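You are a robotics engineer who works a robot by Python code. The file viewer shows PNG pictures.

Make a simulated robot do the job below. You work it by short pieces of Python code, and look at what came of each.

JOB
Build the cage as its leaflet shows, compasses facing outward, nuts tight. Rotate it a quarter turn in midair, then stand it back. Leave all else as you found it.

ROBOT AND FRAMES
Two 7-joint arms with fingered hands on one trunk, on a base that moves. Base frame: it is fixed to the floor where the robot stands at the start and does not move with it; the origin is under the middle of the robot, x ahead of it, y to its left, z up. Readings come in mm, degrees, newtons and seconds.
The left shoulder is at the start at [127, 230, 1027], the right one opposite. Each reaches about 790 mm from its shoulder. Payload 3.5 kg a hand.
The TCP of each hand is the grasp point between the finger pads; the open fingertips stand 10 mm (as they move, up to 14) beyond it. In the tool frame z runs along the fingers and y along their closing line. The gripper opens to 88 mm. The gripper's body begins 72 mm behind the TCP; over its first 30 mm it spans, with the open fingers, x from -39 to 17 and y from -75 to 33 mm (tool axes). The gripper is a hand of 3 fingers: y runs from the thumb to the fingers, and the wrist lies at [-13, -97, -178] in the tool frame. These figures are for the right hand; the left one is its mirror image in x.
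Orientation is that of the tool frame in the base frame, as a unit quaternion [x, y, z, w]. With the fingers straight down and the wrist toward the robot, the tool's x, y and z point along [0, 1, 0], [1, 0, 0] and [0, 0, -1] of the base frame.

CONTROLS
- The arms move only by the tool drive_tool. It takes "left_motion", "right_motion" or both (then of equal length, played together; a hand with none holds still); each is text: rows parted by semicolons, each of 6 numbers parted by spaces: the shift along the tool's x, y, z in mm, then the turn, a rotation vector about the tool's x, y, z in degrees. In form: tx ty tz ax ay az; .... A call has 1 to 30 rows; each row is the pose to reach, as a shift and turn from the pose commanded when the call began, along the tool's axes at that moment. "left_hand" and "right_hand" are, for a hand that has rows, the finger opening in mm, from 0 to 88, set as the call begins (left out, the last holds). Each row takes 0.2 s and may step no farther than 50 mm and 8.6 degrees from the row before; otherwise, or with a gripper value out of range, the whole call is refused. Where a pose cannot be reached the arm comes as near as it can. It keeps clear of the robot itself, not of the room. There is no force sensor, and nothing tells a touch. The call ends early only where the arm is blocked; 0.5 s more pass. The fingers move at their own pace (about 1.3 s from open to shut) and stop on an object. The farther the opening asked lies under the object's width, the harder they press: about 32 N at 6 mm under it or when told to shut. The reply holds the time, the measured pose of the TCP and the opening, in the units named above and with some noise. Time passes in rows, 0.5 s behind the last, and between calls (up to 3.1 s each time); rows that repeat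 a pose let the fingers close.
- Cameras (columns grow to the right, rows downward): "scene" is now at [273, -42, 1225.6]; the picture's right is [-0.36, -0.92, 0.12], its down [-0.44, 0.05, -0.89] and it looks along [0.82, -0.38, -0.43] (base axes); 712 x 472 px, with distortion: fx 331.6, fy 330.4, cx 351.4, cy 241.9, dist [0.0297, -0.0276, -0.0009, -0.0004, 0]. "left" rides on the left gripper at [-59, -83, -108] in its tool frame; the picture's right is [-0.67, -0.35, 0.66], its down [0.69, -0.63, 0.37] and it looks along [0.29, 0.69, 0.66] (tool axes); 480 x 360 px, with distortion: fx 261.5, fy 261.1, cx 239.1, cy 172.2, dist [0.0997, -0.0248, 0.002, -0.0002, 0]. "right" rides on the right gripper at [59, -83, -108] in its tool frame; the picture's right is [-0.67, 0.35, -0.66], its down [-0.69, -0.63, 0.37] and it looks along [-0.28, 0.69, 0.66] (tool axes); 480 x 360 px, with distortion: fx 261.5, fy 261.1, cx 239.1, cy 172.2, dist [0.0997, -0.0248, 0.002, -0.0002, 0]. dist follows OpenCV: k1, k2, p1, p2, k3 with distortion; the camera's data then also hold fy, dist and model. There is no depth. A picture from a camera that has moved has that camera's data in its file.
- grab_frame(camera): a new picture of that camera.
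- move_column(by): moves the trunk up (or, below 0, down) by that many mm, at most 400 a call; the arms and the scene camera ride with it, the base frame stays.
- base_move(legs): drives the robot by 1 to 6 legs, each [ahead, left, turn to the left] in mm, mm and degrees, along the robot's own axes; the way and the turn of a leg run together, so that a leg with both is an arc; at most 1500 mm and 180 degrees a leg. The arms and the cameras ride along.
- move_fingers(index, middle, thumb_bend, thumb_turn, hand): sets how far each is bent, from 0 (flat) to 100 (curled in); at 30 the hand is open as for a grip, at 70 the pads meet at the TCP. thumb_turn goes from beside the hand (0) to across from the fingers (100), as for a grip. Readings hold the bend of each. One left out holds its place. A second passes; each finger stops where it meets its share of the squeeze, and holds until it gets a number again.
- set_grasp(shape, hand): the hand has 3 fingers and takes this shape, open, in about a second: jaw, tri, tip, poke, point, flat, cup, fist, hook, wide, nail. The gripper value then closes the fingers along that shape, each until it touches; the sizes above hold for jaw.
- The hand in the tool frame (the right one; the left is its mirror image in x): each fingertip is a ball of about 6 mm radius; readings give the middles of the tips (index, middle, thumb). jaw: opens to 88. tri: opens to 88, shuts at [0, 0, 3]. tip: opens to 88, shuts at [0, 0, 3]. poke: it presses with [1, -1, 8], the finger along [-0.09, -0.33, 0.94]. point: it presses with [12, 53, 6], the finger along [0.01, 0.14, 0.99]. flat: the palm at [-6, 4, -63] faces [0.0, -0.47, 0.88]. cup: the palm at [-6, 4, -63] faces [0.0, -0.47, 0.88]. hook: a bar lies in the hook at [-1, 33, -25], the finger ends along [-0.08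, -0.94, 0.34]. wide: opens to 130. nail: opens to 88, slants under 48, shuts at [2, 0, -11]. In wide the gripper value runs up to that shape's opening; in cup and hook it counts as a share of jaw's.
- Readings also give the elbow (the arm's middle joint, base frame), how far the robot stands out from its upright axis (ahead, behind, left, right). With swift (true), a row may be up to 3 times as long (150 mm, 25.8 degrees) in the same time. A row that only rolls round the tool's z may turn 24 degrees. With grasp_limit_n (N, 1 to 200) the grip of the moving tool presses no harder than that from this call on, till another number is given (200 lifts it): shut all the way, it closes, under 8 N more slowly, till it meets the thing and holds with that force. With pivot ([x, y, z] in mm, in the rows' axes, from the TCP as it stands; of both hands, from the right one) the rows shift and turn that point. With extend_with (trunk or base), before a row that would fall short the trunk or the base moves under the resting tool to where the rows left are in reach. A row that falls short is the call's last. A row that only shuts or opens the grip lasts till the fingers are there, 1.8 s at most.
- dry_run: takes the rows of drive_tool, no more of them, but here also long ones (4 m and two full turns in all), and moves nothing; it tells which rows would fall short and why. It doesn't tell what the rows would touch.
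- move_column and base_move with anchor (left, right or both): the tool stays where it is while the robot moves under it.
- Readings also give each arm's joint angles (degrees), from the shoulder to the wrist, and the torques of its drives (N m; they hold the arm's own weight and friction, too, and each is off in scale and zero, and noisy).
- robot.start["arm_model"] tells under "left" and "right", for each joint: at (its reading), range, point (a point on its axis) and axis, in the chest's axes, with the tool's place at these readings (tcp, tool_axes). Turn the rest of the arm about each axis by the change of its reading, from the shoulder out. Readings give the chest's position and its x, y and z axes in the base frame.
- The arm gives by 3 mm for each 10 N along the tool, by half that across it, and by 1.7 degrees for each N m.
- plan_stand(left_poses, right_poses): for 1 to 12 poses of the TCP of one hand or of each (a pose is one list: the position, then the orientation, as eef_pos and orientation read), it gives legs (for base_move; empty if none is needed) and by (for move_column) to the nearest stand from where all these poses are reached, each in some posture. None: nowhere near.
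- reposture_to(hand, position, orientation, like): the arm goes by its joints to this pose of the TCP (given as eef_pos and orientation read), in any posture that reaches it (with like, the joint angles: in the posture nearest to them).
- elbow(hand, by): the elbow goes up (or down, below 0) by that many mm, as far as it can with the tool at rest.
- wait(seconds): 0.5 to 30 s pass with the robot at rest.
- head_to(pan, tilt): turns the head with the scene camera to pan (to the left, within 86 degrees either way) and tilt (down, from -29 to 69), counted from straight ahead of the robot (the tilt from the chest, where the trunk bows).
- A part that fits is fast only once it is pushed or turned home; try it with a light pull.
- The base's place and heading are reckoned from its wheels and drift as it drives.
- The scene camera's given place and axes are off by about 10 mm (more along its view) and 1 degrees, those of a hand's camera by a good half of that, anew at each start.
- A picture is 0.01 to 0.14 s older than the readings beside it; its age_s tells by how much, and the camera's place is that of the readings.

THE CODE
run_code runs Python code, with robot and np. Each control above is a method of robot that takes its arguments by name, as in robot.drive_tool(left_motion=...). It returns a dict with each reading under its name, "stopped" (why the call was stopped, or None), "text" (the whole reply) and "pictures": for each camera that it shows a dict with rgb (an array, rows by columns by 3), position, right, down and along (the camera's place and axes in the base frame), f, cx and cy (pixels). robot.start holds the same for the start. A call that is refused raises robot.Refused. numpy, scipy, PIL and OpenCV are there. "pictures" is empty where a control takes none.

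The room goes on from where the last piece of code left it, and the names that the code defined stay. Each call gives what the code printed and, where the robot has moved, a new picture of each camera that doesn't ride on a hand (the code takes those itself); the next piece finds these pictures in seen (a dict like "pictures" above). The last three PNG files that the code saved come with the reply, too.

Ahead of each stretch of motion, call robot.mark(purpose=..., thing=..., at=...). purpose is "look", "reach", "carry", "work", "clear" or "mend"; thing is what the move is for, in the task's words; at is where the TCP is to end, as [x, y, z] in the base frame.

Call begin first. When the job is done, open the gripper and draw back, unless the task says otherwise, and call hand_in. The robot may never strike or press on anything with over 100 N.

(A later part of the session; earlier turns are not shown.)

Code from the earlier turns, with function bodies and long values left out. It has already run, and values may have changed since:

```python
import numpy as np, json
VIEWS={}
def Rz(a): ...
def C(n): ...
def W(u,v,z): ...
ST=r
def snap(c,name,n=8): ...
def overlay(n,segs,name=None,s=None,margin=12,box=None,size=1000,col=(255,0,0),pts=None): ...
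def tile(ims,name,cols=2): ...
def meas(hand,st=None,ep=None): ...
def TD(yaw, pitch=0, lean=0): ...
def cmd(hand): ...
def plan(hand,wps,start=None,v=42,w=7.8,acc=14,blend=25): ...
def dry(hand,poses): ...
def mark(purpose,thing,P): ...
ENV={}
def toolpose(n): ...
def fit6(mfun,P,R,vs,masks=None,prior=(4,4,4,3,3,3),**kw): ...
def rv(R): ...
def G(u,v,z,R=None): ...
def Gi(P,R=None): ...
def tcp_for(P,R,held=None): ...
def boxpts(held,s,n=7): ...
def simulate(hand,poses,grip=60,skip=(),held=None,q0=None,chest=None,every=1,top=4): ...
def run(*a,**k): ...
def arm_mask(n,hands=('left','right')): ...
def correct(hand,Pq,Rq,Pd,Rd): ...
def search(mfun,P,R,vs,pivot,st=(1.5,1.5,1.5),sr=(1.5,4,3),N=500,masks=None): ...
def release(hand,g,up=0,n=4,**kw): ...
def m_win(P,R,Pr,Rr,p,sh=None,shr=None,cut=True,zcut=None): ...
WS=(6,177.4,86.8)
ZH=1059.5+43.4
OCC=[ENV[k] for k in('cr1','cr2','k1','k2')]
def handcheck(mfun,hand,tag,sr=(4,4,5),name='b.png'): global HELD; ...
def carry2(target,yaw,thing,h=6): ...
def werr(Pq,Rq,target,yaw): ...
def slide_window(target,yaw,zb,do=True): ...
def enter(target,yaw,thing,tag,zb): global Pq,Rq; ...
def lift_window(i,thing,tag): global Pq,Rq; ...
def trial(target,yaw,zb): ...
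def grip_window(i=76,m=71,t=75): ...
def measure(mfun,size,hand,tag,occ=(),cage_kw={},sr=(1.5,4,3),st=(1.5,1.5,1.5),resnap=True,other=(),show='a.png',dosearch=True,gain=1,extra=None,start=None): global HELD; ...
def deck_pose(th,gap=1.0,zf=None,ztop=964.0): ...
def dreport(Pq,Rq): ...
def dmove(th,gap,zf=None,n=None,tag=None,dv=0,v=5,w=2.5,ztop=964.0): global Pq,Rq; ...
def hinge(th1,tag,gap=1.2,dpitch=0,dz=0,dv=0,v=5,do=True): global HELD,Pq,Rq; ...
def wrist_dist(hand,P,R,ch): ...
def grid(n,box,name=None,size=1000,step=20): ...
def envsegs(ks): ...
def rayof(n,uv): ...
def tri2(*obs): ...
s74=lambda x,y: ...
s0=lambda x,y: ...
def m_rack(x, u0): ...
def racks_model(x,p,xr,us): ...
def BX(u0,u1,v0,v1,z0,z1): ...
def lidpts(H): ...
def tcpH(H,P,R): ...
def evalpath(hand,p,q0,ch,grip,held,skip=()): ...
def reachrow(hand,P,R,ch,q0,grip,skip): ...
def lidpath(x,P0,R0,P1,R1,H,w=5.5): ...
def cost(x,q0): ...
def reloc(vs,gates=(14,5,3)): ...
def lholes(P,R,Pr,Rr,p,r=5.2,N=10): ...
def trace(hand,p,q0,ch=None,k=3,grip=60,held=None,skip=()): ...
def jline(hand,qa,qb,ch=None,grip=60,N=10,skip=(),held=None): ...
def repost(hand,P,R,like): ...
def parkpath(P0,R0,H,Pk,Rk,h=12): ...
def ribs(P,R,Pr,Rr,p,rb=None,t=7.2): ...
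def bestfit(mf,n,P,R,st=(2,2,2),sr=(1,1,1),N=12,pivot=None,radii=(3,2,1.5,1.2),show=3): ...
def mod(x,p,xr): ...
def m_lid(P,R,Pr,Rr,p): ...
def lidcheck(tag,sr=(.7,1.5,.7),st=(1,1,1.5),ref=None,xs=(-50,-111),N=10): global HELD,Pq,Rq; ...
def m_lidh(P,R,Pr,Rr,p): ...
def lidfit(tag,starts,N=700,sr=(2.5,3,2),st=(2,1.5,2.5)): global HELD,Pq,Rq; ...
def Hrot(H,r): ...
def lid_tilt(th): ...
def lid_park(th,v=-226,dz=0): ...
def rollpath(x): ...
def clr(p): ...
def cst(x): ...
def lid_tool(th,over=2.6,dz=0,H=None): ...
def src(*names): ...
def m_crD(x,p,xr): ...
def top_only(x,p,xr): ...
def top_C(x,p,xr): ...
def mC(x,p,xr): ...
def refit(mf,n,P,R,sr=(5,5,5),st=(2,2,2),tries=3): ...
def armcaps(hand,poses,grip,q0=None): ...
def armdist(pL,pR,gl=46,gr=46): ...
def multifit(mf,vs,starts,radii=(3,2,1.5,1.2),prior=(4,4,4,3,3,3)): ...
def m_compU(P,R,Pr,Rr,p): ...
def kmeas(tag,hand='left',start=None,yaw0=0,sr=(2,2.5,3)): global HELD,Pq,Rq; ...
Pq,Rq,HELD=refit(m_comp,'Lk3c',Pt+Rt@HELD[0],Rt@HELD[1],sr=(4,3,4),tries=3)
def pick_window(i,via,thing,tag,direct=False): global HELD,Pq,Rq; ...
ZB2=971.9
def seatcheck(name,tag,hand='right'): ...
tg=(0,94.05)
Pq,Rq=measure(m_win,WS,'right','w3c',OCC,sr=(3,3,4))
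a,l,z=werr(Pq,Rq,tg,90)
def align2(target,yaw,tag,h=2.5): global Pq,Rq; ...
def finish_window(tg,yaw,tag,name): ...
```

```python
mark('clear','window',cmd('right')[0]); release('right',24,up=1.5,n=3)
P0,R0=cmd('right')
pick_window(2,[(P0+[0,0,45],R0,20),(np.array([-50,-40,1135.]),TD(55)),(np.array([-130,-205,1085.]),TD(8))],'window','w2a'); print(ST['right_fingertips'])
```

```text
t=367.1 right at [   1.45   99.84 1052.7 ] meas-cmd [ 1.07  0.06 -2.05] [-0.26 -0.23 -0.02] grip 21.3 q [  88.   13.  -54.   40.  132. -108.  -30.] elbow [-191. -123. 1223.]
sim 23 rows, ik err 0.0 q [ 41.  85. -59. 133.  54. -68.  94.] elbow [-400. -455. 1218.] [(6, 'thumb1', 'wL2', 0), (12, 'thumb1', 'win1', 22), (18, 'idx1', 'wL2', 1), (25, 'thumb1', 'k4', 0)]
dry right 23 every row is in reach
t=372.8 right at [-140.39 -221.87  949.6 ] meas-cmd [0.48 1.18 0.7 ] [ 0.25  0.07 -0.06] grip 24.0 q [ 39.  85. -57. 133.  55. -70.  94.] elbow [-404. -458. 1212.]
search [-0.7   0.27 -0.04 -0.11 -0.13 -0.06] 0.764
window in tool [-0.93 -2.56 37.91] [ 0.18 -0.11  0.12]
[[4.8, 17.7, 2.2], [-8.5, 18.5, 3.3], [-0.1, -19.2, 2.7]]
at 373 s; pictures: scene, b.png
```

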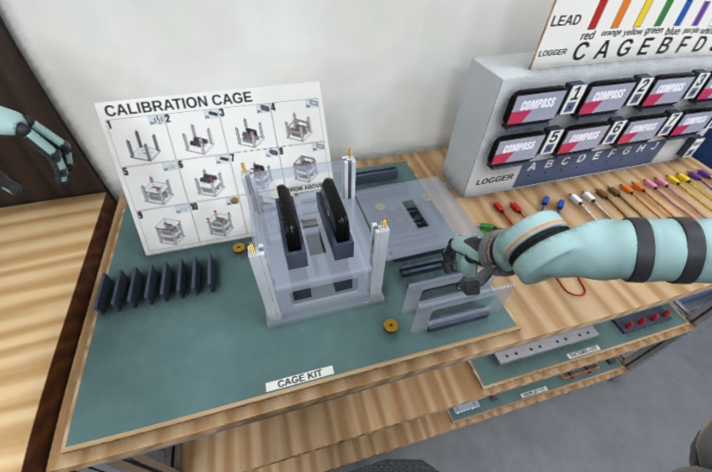

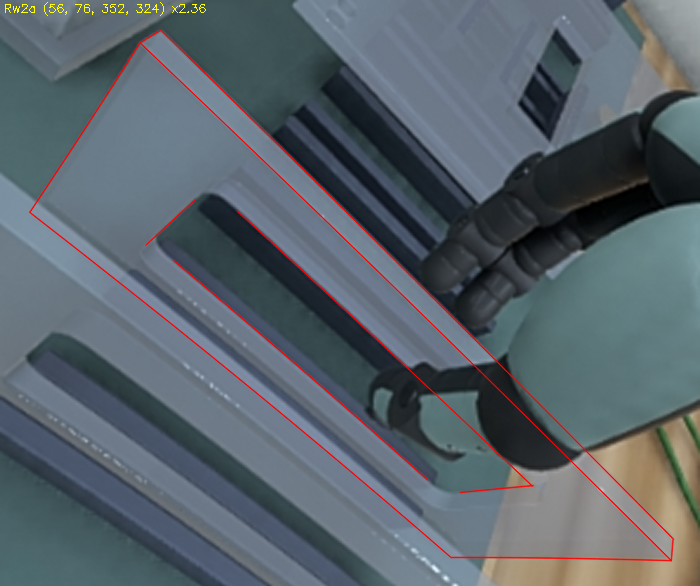

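```python
grip_window(76,70,75); lift_window(2,'window','w2b'); print(rv(Rq))
tg=(0,-94.05); trial(tg,90,ZB2)
```

```text
[[5.1, 6.1, 1.6], [-10.8, 6.9, 3.9], [0.9, -6.0, 1.8]] [71.0, 69.0, 70.0, 100.0]
[[5.6, 6.2, 0.1], [-10.8, 6.9, 3.9], [0.6, -7.0, 1.8]] [71.0, 69.0, 70.0, 100.0]
search [ 1.48 -0.54  0.81  1.31 -3.72  0.25] 0.848
in hand [-0.63  1.43 37.12] turned [-3.52  1.18 -0.4 ] {'Rw2b': (512, 0.25)}
[ 1.33 -3.79  0.54]
sim 23 rows, ik err 0.0 q [  78.   48.  -43.   72.  139. -109.  -14.] elbow [-227. -309. 1233.] [(6, 'held', 'studBR', 21), (6, 'held', 'studFR', 21), (7, 'held', 'postBR', 22), (7, 'held', 'postFR', 22), (8, 'held', 'wB2', 22)]
sim 7 rows, ik err 0.0 q [  67.   45.  -42.   75.  128. -101.  -22.] elbow [-237. -313. 1176.] [(17, 'idx0', 'k3', 6), (24, 'idx1', 'k3', 5), (39, 'idx1', 'cr3', 6), (67, 'idx0', 'postFR', 6)]
dry right 30 every row is in reach
at 375 s; pictures: scene, b.png
```

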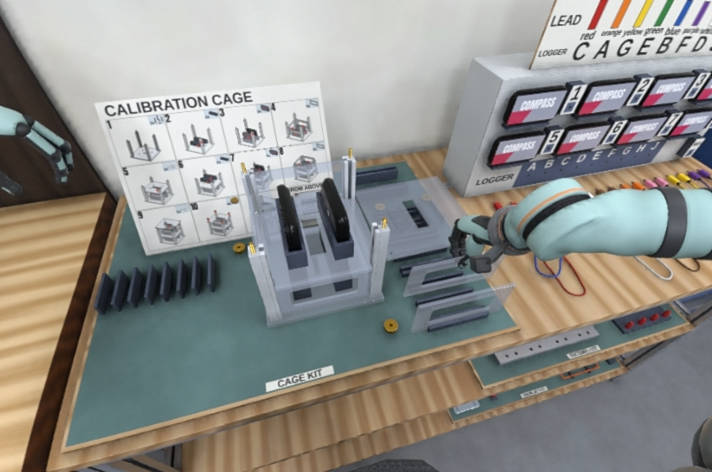

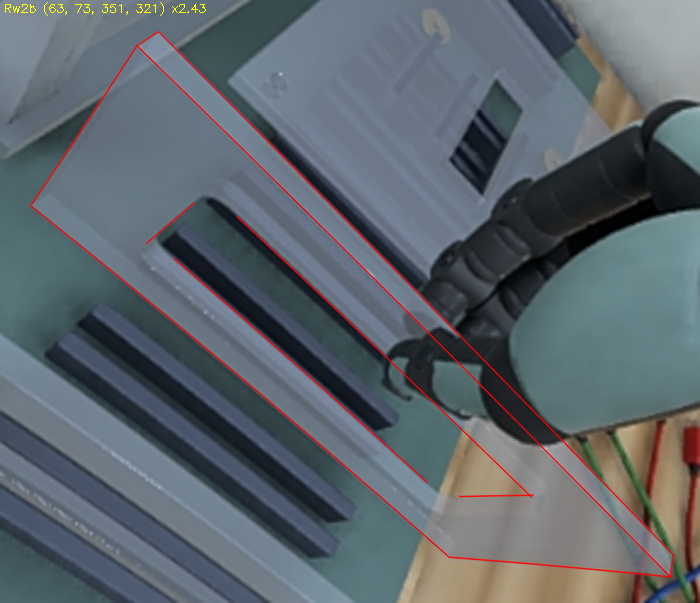

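```python
carry2(tg,90,'window',h=24)
Pq,Rq=measure(m_win,WS,'right','w2c',OCC,sr=(3,3,4)); a,l,z=werr(Pq,Rq,tg,90); print('  across',a,'along %.2f'%l,'height',z-1059.5)
```

```text
sim 21 rows, ik err 0.0 q [  80.   48.  -44.   71.  141. -110.  -13.] elbow [-225. -307. 1245.] [(7, 'held', 'studBR', 20), (7, 'held', 'studFR', 20), (25, 'held', 'postBR', 20), (25, 'held', 'postFR', 20), (25, 'held', 'wB2', 20), (39, 'held', 'win1', 0)]
dry right 21 every row is in reach
t=380.1 right at [   0.54  -89.27 1164.4 ] meas-cmd [ 1.28  1.37 -0.85] [-0.25  0.03 -0.24] grip 0.0 q [  80.   49.  -43.   73.  140. -111.  -12.] elbow [-225. -309. 1249.]
[[5.0, 5.4, 0.4], [-10.8, 6.9, 3.9], [0.6, -7.0, 1.8]] [72.0, 69.0, 70.0, 100.0]
search [-0.1   0.36 -1.04  2.44  0.73  0.8 ] 0.754
search [ 0.25  0.26 -0.53  2.18  0.93  0.95] 0.814
  cand [-0.37  0.74 35.87] [-1.16  0.42 -0.47] 401 0.19
  cand [-0.09  2.51 36.65] [-2.54  1.27 -1.14] 502 0.14
  cand [-0.1   2.49 36.6 ] [-2.55  1.26 -1.14] 502 0.13
part in cage [   0.49  -90.96 1127.78] [ 2.59 -0.88 90.59] | res {'Rw2c': 0.19, 'Sw2c': 0.09, 'Rw2c#': 0.22, 'Sw2c#': 0.2} map [46, 291] | dv [[0.3, 0.1, 0.6, -0.0, 0.0, -0.2], [0.2, 0.0, -0.2, -0.0, 0.0, -0.0]]
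in hand [ 0.01  2.9  37.3 ] turned [-2.38  0.96 -0.9 ]
  across [3.79 5.72] along 0.35 height [26.59 23.25]
at 380 s; pictures: scene, a.png
```

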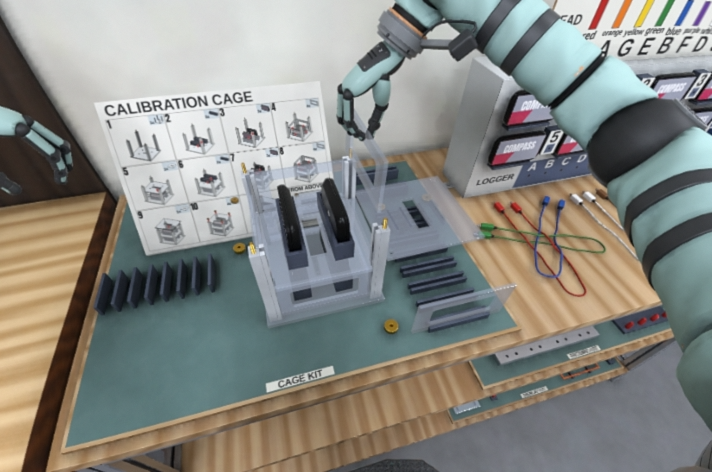

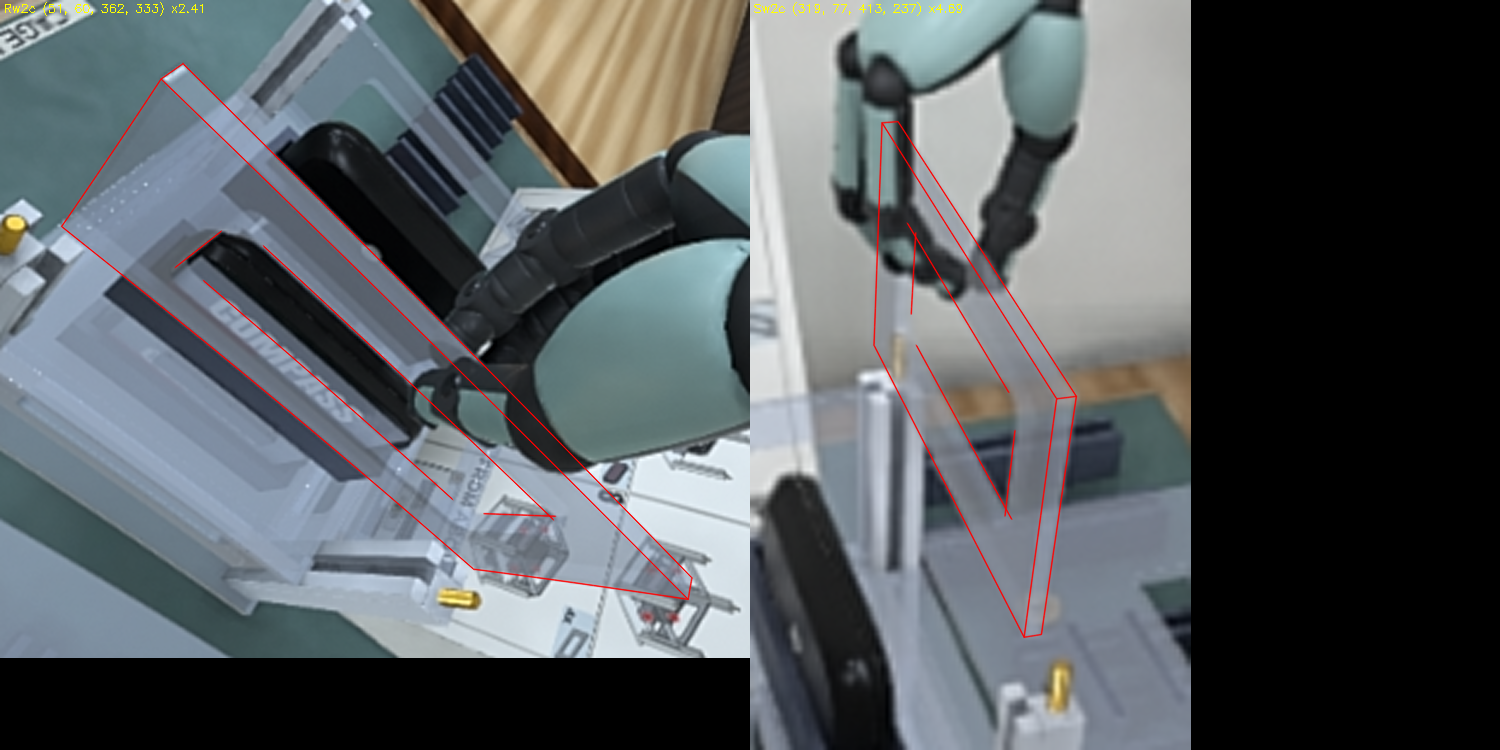

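```python
if align2(tg,90,'w2d',2.5):
    if enter(tg,90,'window','w2e',ZB2): finish_window(tg,90,'w2f','wR2')
```

```text
dry right 4 every row is in reach
t=381.3 right at [  -1.04  -90.69 1144.6 ] meas-cmd [0.89 1.62 1.73] [ 0.3   0.4  -0.09] grip 0.0 q [  77.   49.  -43.   76.  136. -108.  -12.] elbow [-228. -317. 1231.]
[[5.0, 5.4, 0.4], [-10.8, 6.9, 3.9], [0.6, -7.0, 1.8]] [72.0, 69.0, 70.0, 100.0]
search [-0.27 -0.03 -0.1   1.37 -0.28 -0.31] 0.723
search [-0.54 -0.   -0.27  1.55 -0.25 -0.23] 0.719
  cand [-0.08  2.86 37.2 ] [-0.01 -0.04 -0.04] 496 0.18
  cand [-0.2   2.69 34.96] [-2.27  0.55 -0.42] 437 0.17
  cand [-0.2   2.67 34.93] [-2.28  0.56 -0.42] 438 0.17
part in cage [  -1.09  -93.36 1105.93] [ 0.48 -0.3  90.1 ] | res {'Rw2d': 0.18, 'Sw2d': 0.08, 'Rw2d#': 0.22, 'Sw2d#': 0.2} map [42, 287] | dv [[0.8, 1.1, 0.8, -0.0, 0.1, -0.1], [0.2, 0.1, -0.2, -0.0, 0.0, -0.0]]
in hand [-0.06  2.98 37.36] turned [-0.   -0.07  0.01]
  across [0.92 1.22] along 1.18 height [3.21 2.85]
t=382.4 right at [  -0.83  -90.62 1134.7 ] meas-cmd [ 0.08  2.08 -0.15] [0.19 0.11 0.13] grip 0.0 q [  76.   49.  -43.   76.  135. -108.  -12.] elbow [-228. -317. 1228.]
search [ 0.08 -0.42  0.78  3.96  0.56 -0.  ] 0.667
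search [-0.08 -0.27  0.78  4.11 -0.5  -0.31] 0.739
  cand [-0.05  2.91 37.26] [-0.02  0.2  -0.12] 496 0.14
  cand [ 0.25  4.54 34.88] [-4.49  1.09 -0.48] 502 0.34
  cand [-0.24  5.92 36.74] [-4.21 -0.24  0.53] 471 0.22
part in cage [   0.04  -94.7  1096.78] [-0.13  0.14 90.12] | res {'Rw2e_in': 0.18, 'Sw2e_in': 0.09, 'Rw2e_in#': 0.21, 'Sw2e_in#': 0.2} map [38, 291] | dv [[1.0, 0.2, 1.2, 0.0, 0.1, -0.1], [0.2, 0.1, -0.2, -0.0, 0.0, -0.0]]
in hand [-0.03  3.04 37.46] turned [ 0.01  0.15 -0.05]
  across [-0.97 -0.59] along -0.04 height [-6.11 -6.13]
sim 7 rows, ik err 0.0 q [  67.   46.  -42.   77.  125. -100.  -20.] elbow [-237. -315. 1176.] [(16, 'idx0', 'k3', 6), (27, 'idx1', 'k3', 3), (38, 'idx1', 'cr3', 6), (66, 'idx0', 'postFR', 6)]
halfway give [-1.52  0.32  0.55] [(37, 'idx1', 'k3'), (74, 'idx1', 'cr3'), (74, 'idx1', 'postFR')]
t=384.6 right at [  -1.08  -90.99 1054.9 ] meas-cmd [-0.12  1.16  3.02] [ 0.01 -0.01  0.15] grip 0.0 q [  67.   46.  -43.   78.  126. -100.  -19.] elbow [-238. -319. 1180.]
[(17, 'idx0', 'k3'), (40, 'idx1', 'cr3'), (66, 'idx0', 'postFR')] [[5.0, 5.4, 0.4], [-10.2, 7.2, 2.2], [0.6, -7.0, 1.8]]
bottom by the hand 972.7304398802576
locate Sw2f [ 0.15  0.04 -0.04 -0.03  0.02 -0.02] map pts 299 {'Sw2f': (946, 0.2)}
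at 385 s; pictures: scene, a.png
```

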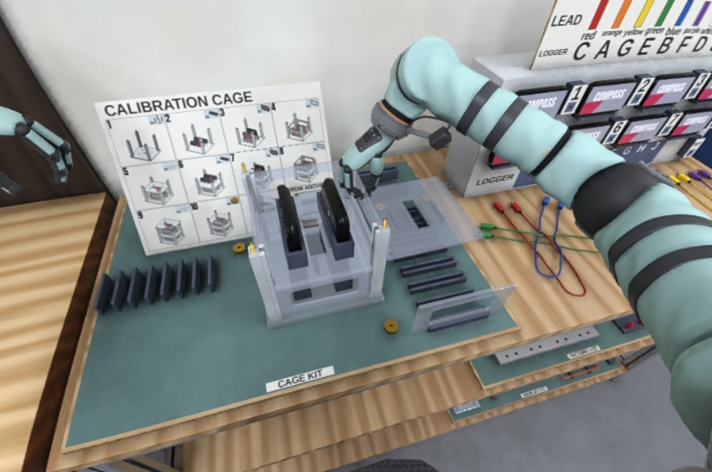

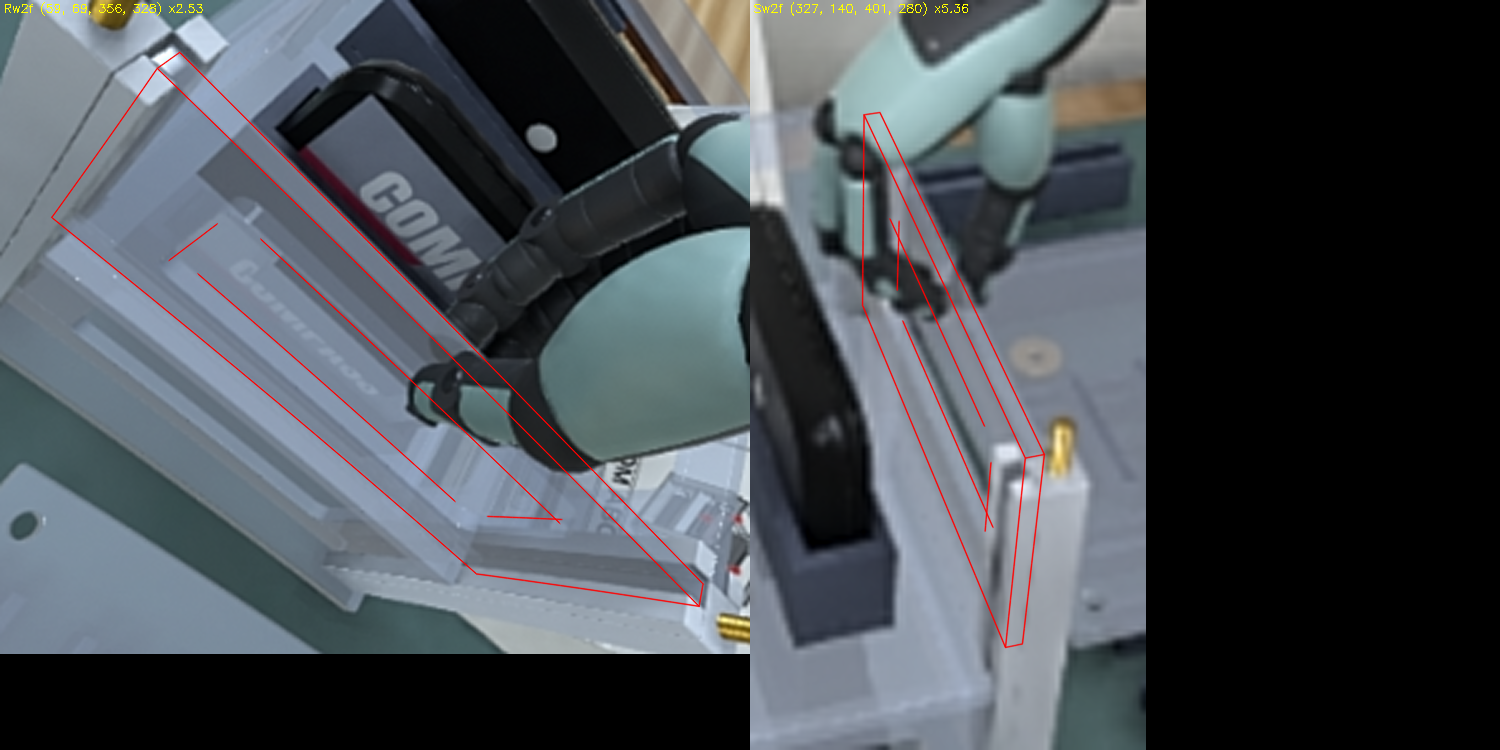

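```python
mark('clear','window',cmd('right')[0]); release('right',22,up=1.5,n=3)
P0,R0=cmd('right'); w=ENV['win1']; gW=np.array([w[0][0]+1.5,w[0][1]+1,w[0][2]+37.3])
via=[(P0+[0,0,45],R0,20),(np.array([-90,-170,1125.]),TD(50)),(np.array([-170,-220,1060.]),TD(8))]
p=plan('right',via+[(gW+[0,0,45],TD(.1)),(gW,TD(.1),15)],blend=30); q=trace('right',p,ST['right_joint angles'],k=3,grip=24,skip=('table','win1')); dry('right',p)
p2=plan('right',[(gW+[0,0,45],TD(0)),(gW+[0,0,240],TD(0)),(np.array([-94,0,1185.]),TD(0)),(np.array([-94,0,1053.]),TD(0))],start=p[-1]); trace('right',p2,q,k=2,grip=24,skip=('table','win1')); dry('right',p+p2)
```

```text
t=385.6 right at [  -1.4   -91.15 1054.3 ] meas-cmd [-0.44  1.    0.92] [-0.09  0.11  0.14] grip 20.6 q [  67.   46.  -43.   78.  126. -100.  -19.] elbow [-236. -318. 1179.]
0 [  68.   46.  -43.   77.  127. -101.  -19.] err 0 elb [-235. -316. 1185.] [(8, 'mid1', 'wR2'), (17, 'idx1', 'k3')]
3 [ 68.  53. -41.  86. 128. -99.  -9.] err 0 elb [-250. -345. 1203.] [(32, 'idx1', 'wR2'), (50, 'idx1', 'k3')]
6 [ 58.  71. -36. 107. 121. -84.  12.] err 0 elb [-322. -416. 1218.] [(51, 'idx1', 'studFR'), (61, 'idx1', 'postFR')]
9 [ 46.  87. -32. 125. 105. -70.  37.] err 0 elb [-395. -454. 1249.] [(71, 'idx1', 'studFR'), (74, 'idx1', 'postFR')]
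12 [ 36.  98. -33. 140.  84. -67.  72.] err 0 elb [-441. -463. 1281.] [(100, 'idx0', 'postFR'), (102, 'idx0', 'studFR')]
15 [  8.  73. -14. 142.  69. -91.  84.] err 0 elb [-463. -455. 1136.] [(113, 'idx0', 'postFR'), (120, 'idx0', 'deck')]
18 [  5.  68. -17. 139.  59. -88.  80.] err 0 elb [-475. -446. 1107.] [(114, 'idx0', 'deck'), (114, 'idx0', 'postFR')]
dry right 19 every row is in reach
0 [  6.  69. -16. 140.  62. -90.  82.] err 0 elb [-471. -449. 1115.] [(114, 'idx0', 'postFR'), (115, 'idx0', 'deck')]
2 [  10.   60.   -1.  142.   85. -114.   83.] err 8 elb [-450. -429. 1082.] [(115, 'idx0', 'postFR'), (120, 'idx0', 'studFR')]
4 [  22.   80.    1.  142.  103. -108.   91.] err 5 elb [-429. -462. 1195.] [(131, 'idx0', 'studFR'), (133, 'idx1', 'postFR')]
6 [  41.   89.   -4.  138.  119. -110.   95.] err 0 elb [-413. -459. 1262.] [(155, 'idx1', 'studFR'), (165, 'idx1', 'postFR')]
8 [  71.   75.  -33.  136.  118. -121.  113.] err 0 elb [-319. -414. 1270.] [(107, 'idx1', 'studFR'), (125, 'idx1', 'postFR')]
10 [  83.   59.  -47.  127.  115. -127.  124.] err 0 elb [-250. -346. 1276.] [(97, 'mid1', 'studFR'), (117, 'mid1', 'postFR')]
12 [  86.   46.  -53.  118.  109. -129.  128.] err 0 elb [-215. -288. 1266.] [(102, 'mid1', 'k3'), (104, 'idx1', 'k4')]
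14 [  74.   43.  -55.  121.   94. -126.  126.] err 0 elb [-219. -291. 1201.] [(30, 'mid1', 'k3'), (32, 'idx1', 'k4')]
16 [  69.   42.  -57.  121.   87. -123.  124.] err 0 elb [-225. -292. 1172.] [(15, 'mid1', 'k3'), (19, 'idx1', 'k4')]
dry right 30 right hand would fall short: row 19 (row 19: joint 4 at its end (1 is at the shoulder); short by 21.0 mm and 0.0 degrees; another posture of the arm reaches the last pose; with extend_with the robot looks for a place from which the rows are in reach)
at 386 s; pictures: scene
```

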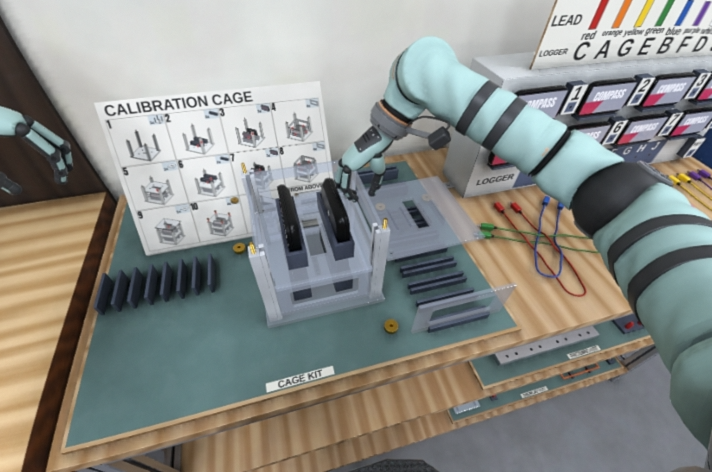

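```python
via=[(P0+[0,0,45],R0,20),(np.array([-70,-180,1115.]),TD(45)),(np.array([-145,-222,1030.]),TD(5))]
p=plan('right',via+[(gW+[0,0,35],TD(.1)),(gW,TD(.1),15)],blend=30); q=trace('right',p,ST['right_joint angles'],k=4,grip=24,skip=('table','win1'))
p2=plan('right',[(gW+[0,0,35],TD(0)),(np.array([-130,-228,1060.]),TD(0)),(np.array([-100,-215,1185.]),TD(0)),(np.array([-94,0,1185.]),TD(0)),(np.array([-94,0,1053.]),TD(0))],start=p[-1]); trace('right',p2,q,k=3,grip=24,skip=('table','win1')); 
if dry('right',p) and dry('right',p+p2[:10]):
    mark('reach','window',gW); run(right=p,rg=24); n='Rw1a'; snap('right',n)
    Pq,Rq=search(m_win,w[0],Rz(.1),[n],w[0],st=(1.5,1.5,1),sr=(.3,.5,.5),N=200)
    Pq,Rq=fit6(m_win,Pq,Rq,[n],{n:arm_mask(n)},radii=(2,1.5),prior=(2,2,1,.3,.5,.5),verbose=False)
    Pt,Rt=toolpose(n); HELD=(Rt.T@(Pq-Pt),Rt.T@Rq); print('window in tool',HELD[0],rv(Rq)); overlay(n,m_win(Pq,Rq,Pq,Rq,C(n)),'b.png',size=700)
```

```text
0 [  68.   46.  -43.   77.  127. -101.  -19.] err 0 elb [-235. -316. 1185.] [(7, 'mid1', 'wR2'), (17, 'idx1', 'k3')]
4 [ 66.  57. -40.  90. 125. -95.  -4.] err 0 elb [-264. -362. 1203.] [(34, 'idx1', 'wR2'), (60, 'idx1', 'k3')]
8 [ 54.  77. -35. 112. 113. -78.  23.] err 0 elb [-348. -433. 1225.] [(71, 'idx1', 'studFR'), (74, 'idx1', 'postFR')]
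12 [ 39.  89. -36. 132.  83. -69.  66.] err 0 elb [-413. -460. 1244.] [(87, 'idx0', 'postFR'), (90, 'idx0', 'studFR')]
16 [ 15.  83. -28. 141.  61. -80.  90.] err 0 elb [-450. -465. 1185.] [(114, 'idx0', 'postFR'), (116, 'idx0', 'deck')]
18 [ 13.  79. -30. 139.  56. -79.  89.] err 0 elb [-453. -462. 1165.] [(114, 'idx0', 'deck'), (114, 'idx0', 'postFR')]
0 [ 14.  81. -29. 141.  59. -79.  89.] err 0 elb [-452. -463. 1175.] [(114, 'idx0', 'postFR'), (115, 'idx0', 'deck')]
3 [ 31.  85. -26. 135.  82. -86.  85.] err 0 elb [-416. -461. 1220.] [(108, 'idx0', 'postFR'), (111, 'idx0', 'studFR')]
6 [  57.   84.  -28.  126.  107. -103.   86.] err 0 elb [-370. -443. 1261.] [(135, 'idx1', 'studFR'), (145, 'idx1', 'postFR')]
9 [  79.   66.  -45.  125.  110. -118.  111.] err 0 elb [-277. -378. 1274.] [(94, 'thumb1', 'studFR'), (115, 'thumb1', 'postFR')]
12 [  89.   48.  -57.  118.  107. -123.  126.] err 0 elb [-218. -292. 1281.] [(101, 'mid1', 'k3'), (102, 'idx1', 'k4')]
15 [  75.   44.  -61.  121.   89. -119.  125.] err 0 elb [-221. -296. 1203.] [(17, 'mid1', 'k3'), (21, 'idx1', 'k4')]
16 [  73.   44.  -62.  121.   86. -118.  125.] err 0 elb [-222. -296. 1194.] [(15, 'mid1', 'k3'), (19, 'idx1', 'k4')]
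dry right 19 every row is in reach
dry right 29 every row is in reach
t=389.8 right at [-181.69 -223.71  949.1 ] meas-cmd [ 1.13 -0.42  0.2 ] [-0.09 -0.08  0.18] grip 24.8 q [ 22.  86. -42. 141.  53. -74.  94.] elbow [-439. -466. 1202.]
search [-0.41  0.09 -0.08 -0.05 -0.21 -0.09] 0.861
window in tool [ 0.22 -3.12 37.28] [ 0.14 -0.24  0.09]
at 390 s; pictures: scene, b.png
```

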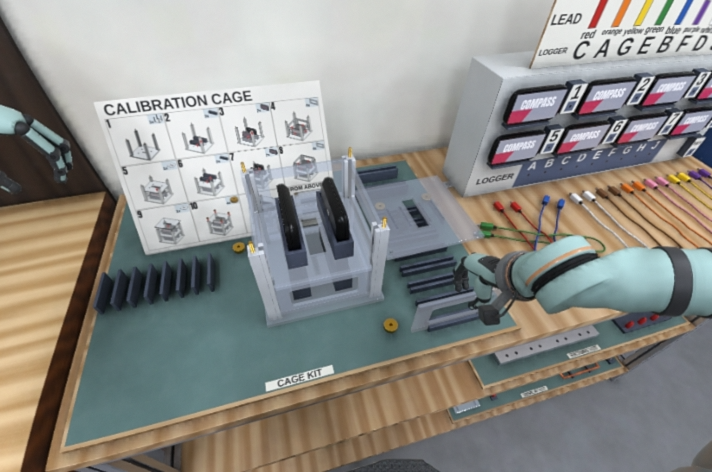

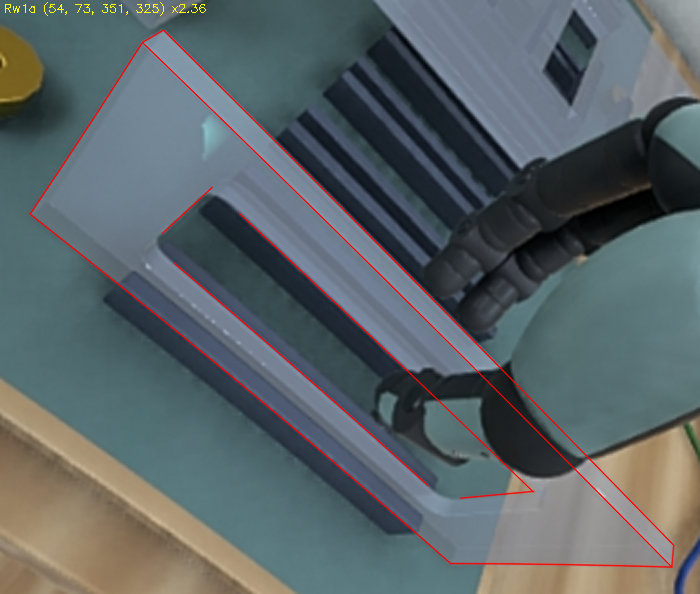

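```python
grip_window(76,70,75); ENV.pop('win1'); P0,R0=cmd('right'); mark('carry','window',P0+[15,0,55])
p=[(P0+d,R0) for d in([0,0,8],[0,0,22],[5,0,38],[15,-1,55])]; assert dry('right',p); run(right=p); print(ST['right_fingertips'],ST['right_bend'])
Pq,Rq=handcheck(m_win,'right','w1b'); print(rv(Rq))
tg=(-94.05,0); Ph,Rh=tcp_for(*G(tg[0],tg[1],ZH+24,Rz(0)))
p=plan('right',[(np.array([-128,-230,1070.]),None),(np.array([-100,-215,1188.]),Rh),([Ph[0],Ph[1]-15,1188],Rh),(Ph,Rh,15)],blend=30,w=7)
q=simulate('right',p,8,skip=('table','base'),held=boxpts(HELD,WS),top=6); p2=[(Ph-[0,0,d],Rh) for d in np.linspace(10,112,7)]; simulate('right',p2,8,skip=('table','base'),q0=q); dry('right',p+p2)
```

```text
[[7.4, 5.7, 1.3], [-9.0, 7.0, 3.6], [1.8, -6.0, 3.6]] [71.0, 69.0, 70.0, 100.0]
dry right 4 every row is in reach
t=392.8 right at [-167.17 -222.72 1003.  ] meas-cmd [ 0.65  1.58 -0.9 ] [-0.16  0.01  0.18] grip 0.0 q [ 30.  90. -38. 142.  67. -76.  92.] elbow [-432. -464. 1233.]
[[7.2, 4.9, -0.1], [-9.0, 7.0, 3.6], [2.5, -6.4, 2.9]] [72.0, 68.0, 70.0, 100.0]
search [ 2.12  0.55 -0.16  3.44 -6.52  3.77] 0.807
in hand [ 3.    2.96 36.83] turned [-6.6   3.07 -3.6 ] {'Rw1b': (499, 0.12)}
[ 3.33 -6.68  3.81]
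sim 14 rows, ik err 0.0 q [  95.   47.  -63.  111.  116. -124.  127.] elbow [-215. -275. 1304.] [(7, 'held', 'studFL', 13), (7, 'held', 'studFR', 13), (25, 'held', 'postFL', 13), (25, 'held', 'postFR', 13), (25, 'held', 'wL2', 13), (25, 'held', 'wR2', 13)]
sim 7 rows, ik err 0.0 q [  80.   43.  -66.  115.   97. -119.  127.] elbow [-211. -279. 1222.] [(17, 'idx0', 'k4', 6), (17, 'mid0', 'k3', 6), (23, 'mid1', 'k3', 5), (24, 'idx1', 'k4', 5)]
dry right 21 every row is in reach
at 393 s; pictures: scene, b.png
```

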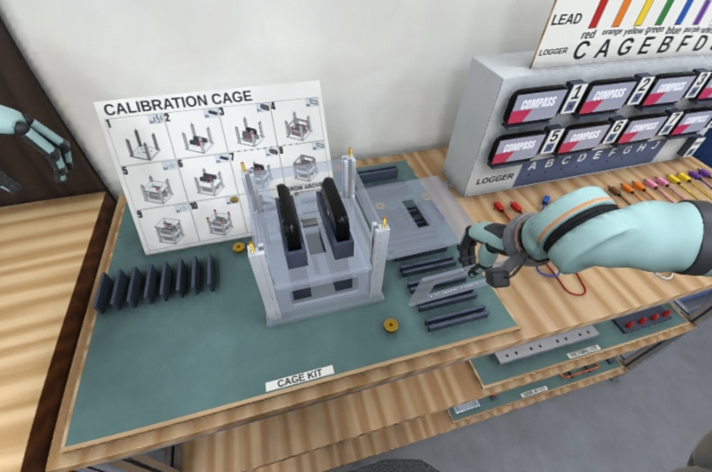

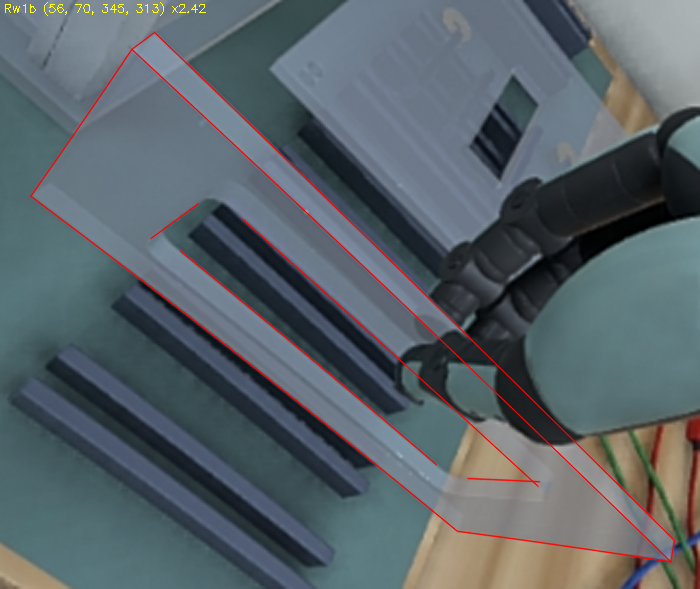

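```python
mark('carry','window',Ph); run(right=p); print(ST['right_fingertips'],ST['right_bend'])
Pq,Rq=measure(m_win,WS,'right','w1c',OCC,sr=(3,3,4)); a,l,z=werr(Pq,Rq,tg,0); print('  across',a,'along %.2f'%l,'height',z-1059.5)
```

```text
t=396.8 right at [ -89.91    3.04 1164.5 ] meas-cmd [ 2.52  1.72 -0.67] [ 0.03 -0.26  0.12] grip 0.0 q [  96.   47.  -63.  112.  116. -124.  127.] elbow [-219. -278. 1306.]
[[7.4, 4.2, -1.3], [-9.0, 7.0, 3.6], [1.2, -6.8, 3.4]] [72.0, 68.0, 70.0, 100.0]
search [ 0.29 -0.86 -0.25  1.41 -2.16  3.48] 0.693
search [-0.4  -0.49  0.66  2.05 -2.22  3.67] 0.748
  cand [ 2.92  2.21 35.41] [-1.6   0.56 -0.95] 404 0.33
  cand [ 3.52  4.37 37.08] [-2.09  1.05 -3.23] 487 0.19
  cand [ 3.66  3.87 36.33] [-2.24  1.72 -3.63] 491 0.17
part in cage [ -90.39    0.6  1127.08] [ 1.74 -2.29  3.47] | res {'Rw1c': 0.18, 'Sw1c': 0.2, 'Rw1c#': 0.2, 'Sw1c#': 0.2} map [131, 221] | dv [[0.8, 0.5, -0.2, -0.0, 0.1, -0.0], [0.2, 0.1, -0.1, -0.0, 0.0, -0.0]]
in hand [ 3.59  4.1  36.68] turned [-2.17  1.41 -3.44]
  across [-0.06 10.77] along 1.97 height [26.82 21.64]
at 397 s; pictures: scene, a.png
```

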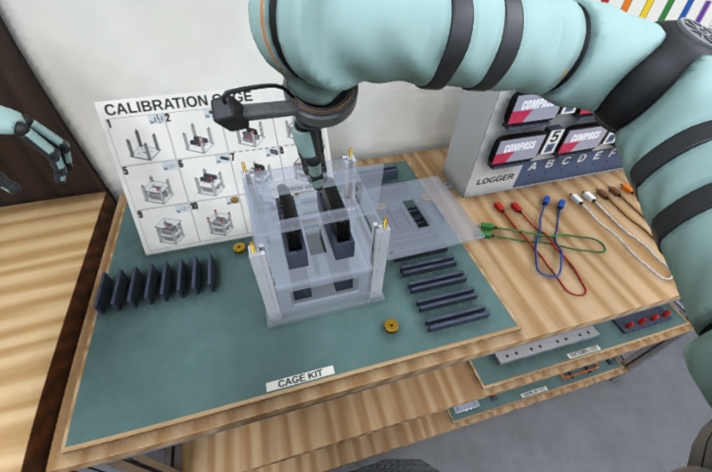

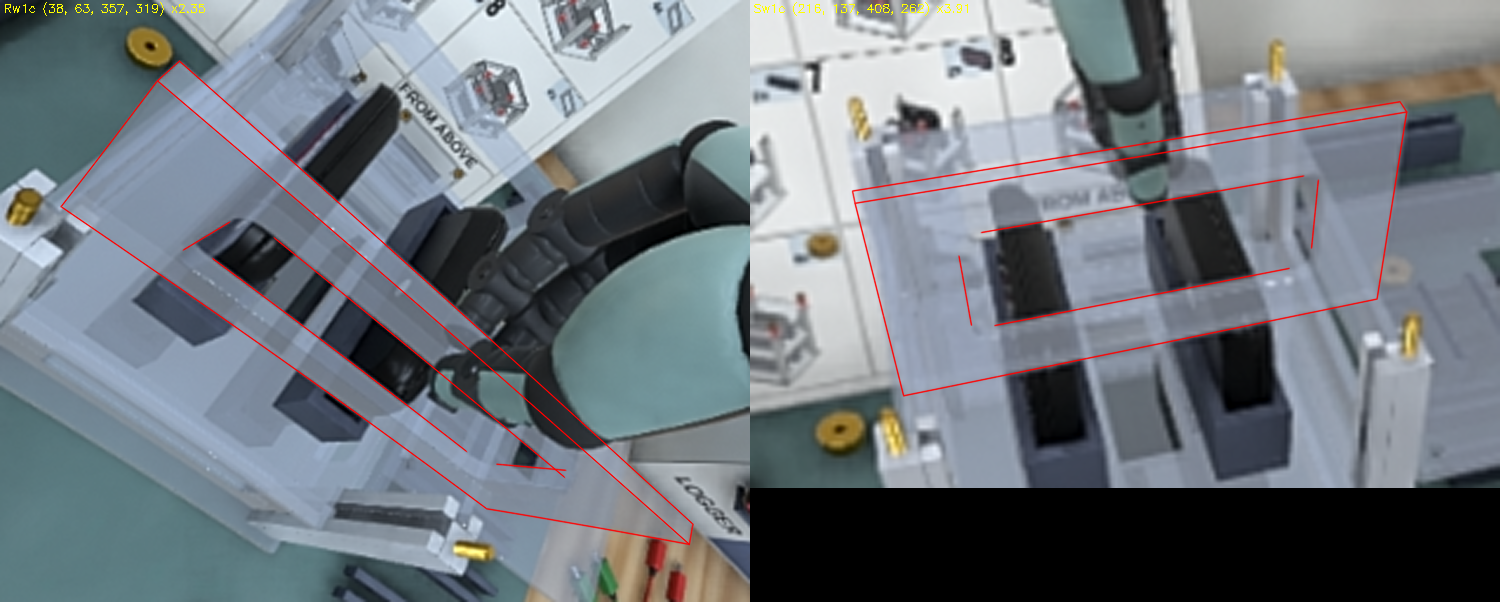

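```python
if align2(tg,0,'w1d',2.5):
    if enter(tg,0,'window','w1e',ZB2): finish_window(tg,0,'w1f','wF2')
```

```text
dry right 4 every row is in reach
t=398.1 right at [ -94.13    0.52 1144.  ] meas-cmd [ 0.53 -1.42  0.42] [-0.07  0.04  0.06] grip 0.0 q [  97.   46.  -68.  111.  118. -124.  131.] elbow [-211. -265. 1312.]
[[7.4, 4.2, -1.3], [-8.8, 8.0, 3.9], [1.2, -6.8, 3.4]] [72.0, 68.0, 70.0, 100.0]
search [-0.14 -0.06  0.53  0.12 -0.39  0.37] 0.726
search [ 0.27  0.06 -0.48  0.   -0.29  0.12] 0.761
  cand [ 3.62  4.1  36.4 ] [-0.29  0.31 -0.36] 498 0.24
  cand [ 3.6   4.05 36.3 ] [-0.3   0.3  -0.36] 498 0.23
  cand [ 3.66  4.19 36.57] [-0.26  0.32 -0.35] 497 0.24
part in cage [ -95.24    0.61 1107.09] [ 0.29 -0.09  0.17] | res {'Rw1d': 0.2, 'Sw1d': 0.2, 'Rw1d#': 0.29, 'Sw1d#': 0.18} map [94, 216] | dv [[0.3, 0.6, -0.3, -0.1, 0.0, -0.1], [0.2, 0.1, -0.1, -0.0, 0.0, -0.0]]
in hand [ 3.66  4.19 36.57] turned [-0.24  0.34 -0.37]
  across [-1.37 -0.86] along 0.83 height [4.64 3.73]
t=399.3 right at [ -91.22    3.   1134.3 ] meas-cmd [ 2.2   1.48 -0.1 ] [ 0.22 -0.06  0.23] grip 0.0 q [  96.   45.  -68.  111.  116. -123.  131.] elbow [-211. -270. 1306.]
search [-0.    0.14  0.35 -0.08  0.43  0.21] 0.699
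search [ 0.01  0.2  -0.34  0.06  0.33 -0.03] 0.747
  cand [ 3.6   3.64 36.03] [ 0.19  0.26 -0.24] 505 0.24
  cand [ 3.61  3.62 36.  ] [ 0.19  0.29 -0.25] 505 0.23
  cand [ 3.62  3.61 35.99] [ 0.19  0.29 -0.25] 502 0.25
part in cage [ -93.73    0.18 1097.38] [0.41 0.13 0.26] | res {'Rw1e_in': 0.22, 'Sw1e_in': 0.19, 'Rw1e_in#': 0.21, 'Sw1e_in#': 0.2} map [84, 223] | dv [[-0.1, 0.1, -1.1, -0.0, -0.0, -0.1], [0.3, 0.0, -0.1, -0.0, 0.0, -0.0]]
in hand [ 3.6   3.77 36.22] turned [ 0.25  0.08 -0.14]
  across [-0.19  0.63] along 0.49 height [-4.88 -6.15]
sim 7 rows, ik err 0.0 q [  85.   42.  -71.  112.  102. -120.  131.] elbow [-205. -266. 1243.] [(16, 'idx0', 'k4', 6), (16, 'mid0', 'k3', 6), (21, 'mid1', 'k3', 4), (25, 'idx1', 'k4', 3)]
halfway give [1.4  0.64 0.23] [(35, 'idx1', 'k4'), (35, 'mid1', 'k3'), (71, 'idx1', 'cr4')]
t=401.4 right at [ -94.35    2.06 1053.4 ] meas-cmd [-0.53  0.46  2.58] [ 0.01  0.19 -0.35] grip 0.0 q [  86.   42.  -71.  112.  104. -121.  133.] elbow [-203. -268. 1242.]
[(17, 'idx0', 'k4'), (18, 'mid0', 'k3'), (36, 'idx1', 'cr4')] [[5.5, 4.3, -1.0], [-9.4, 7.3, 3.6], [-0.2, -7.4, 1.9]]
bottom by the hand 972.2227929213892
locate Sw1f [ 0.18  0.09 -0.06 -0.03  0.02 -0.02] map pts 218 {'Sw1f': (758, 0.2)}
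at 401 s; pictures: scene, a.png
```

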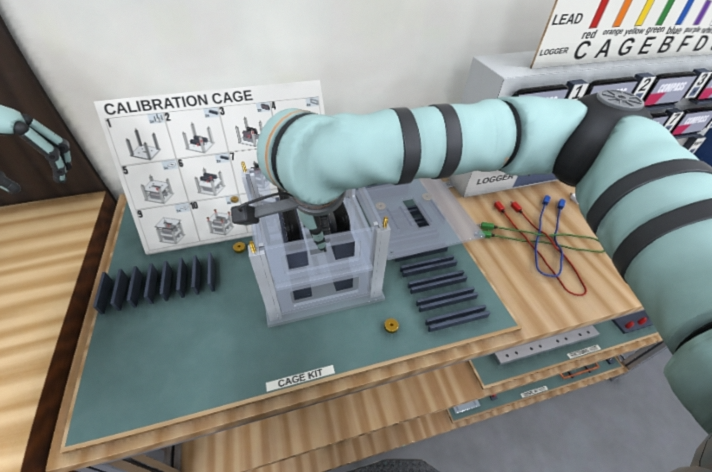

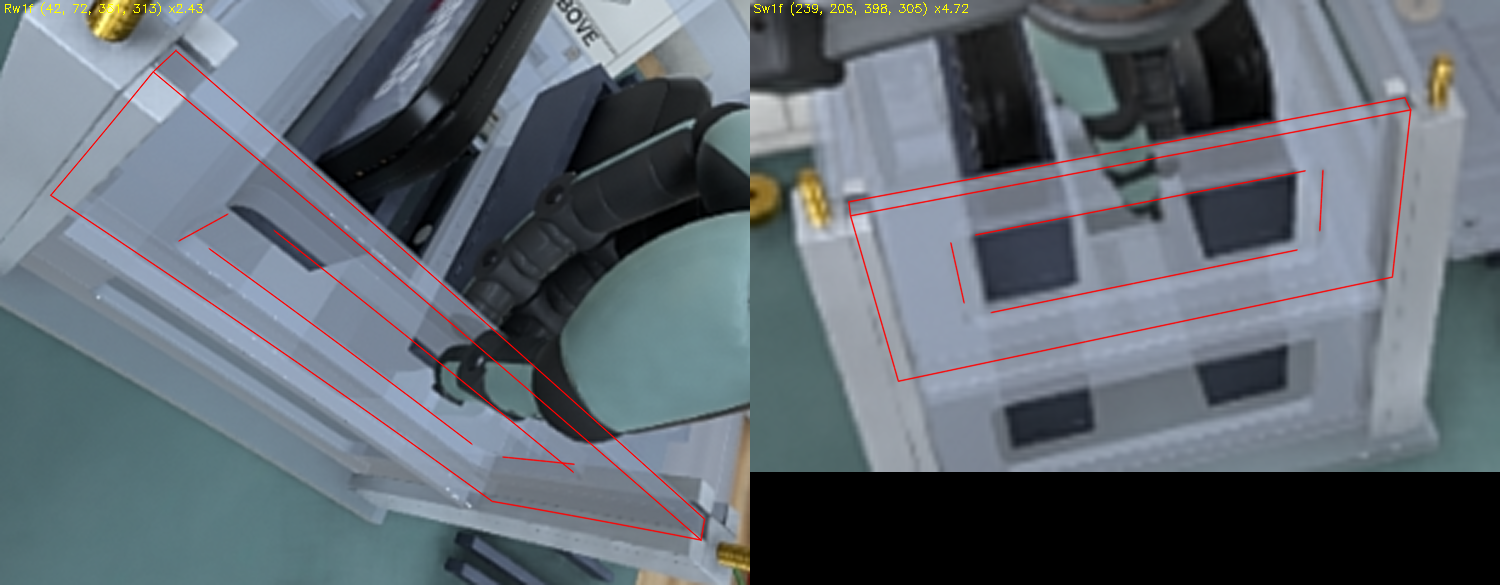

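```python
def toolgrid(n,x,box,size=900):
    Pt,Rt=toolpose(n); s=1 if VIEWS[n]['cam']=='right' else -1; segs=[]
    for y in range(-10,61,10): segs.append((W(*(Pt+Rt@[s*x,y,-60])),W(*(Pt+Rt@[s*x,y,10]))))
    for z in range(-60,11,10): segs.append((W(*(Pt+Rt@[s*x,-10,z])),W(*(Pt+Rt@[s*x,60,z]))))
    st=VIEWS[n]['st']; T=st[VIEWS[n]['cam']+'_fingertips']; print(n,T,st[VIEWS[n]['cam']+'_bend'])
    return overlay(n,segs,box=box,size=size,pts=np.array([W(*(Pt+Rt@np.array(t,float))) for t in T+[[s*x,0,0]]]),col=(255,120,0))
tile([toolgrid('Rw4c',7,(190,90,370,290)),toolgrid('Rw4a',7,(190,90,370,290))],'a.png',2)
tile([overlay('Lk2',[],box=(140,0,220,70),size=800),overlay('Rd5',[],box=(260,70,370,160),size=800)],'b.png',2)
tile([overlay('Sw2c',[],box=(320,60,400,150),size=800),overlay('Sw3c',[],box=(170,70,260,170),size=800)],'c.png',2)
```

```text
Rw4c [[5.4, 3.6, -0.2], [-5.8, 3.5, 2.5], [2.8, -8.1, 2.3]] [72.0, 71.0, 70.0, 100.0]
Rw4a [[4.2, 18.5, 2.5], [-8.5, 18.2, 3.4], [0.6, -18.8, 2.7]] [59.0, 59.0, 60.0, 100.0]
at 401 s; pictures: a.png, b.png, c.png
```

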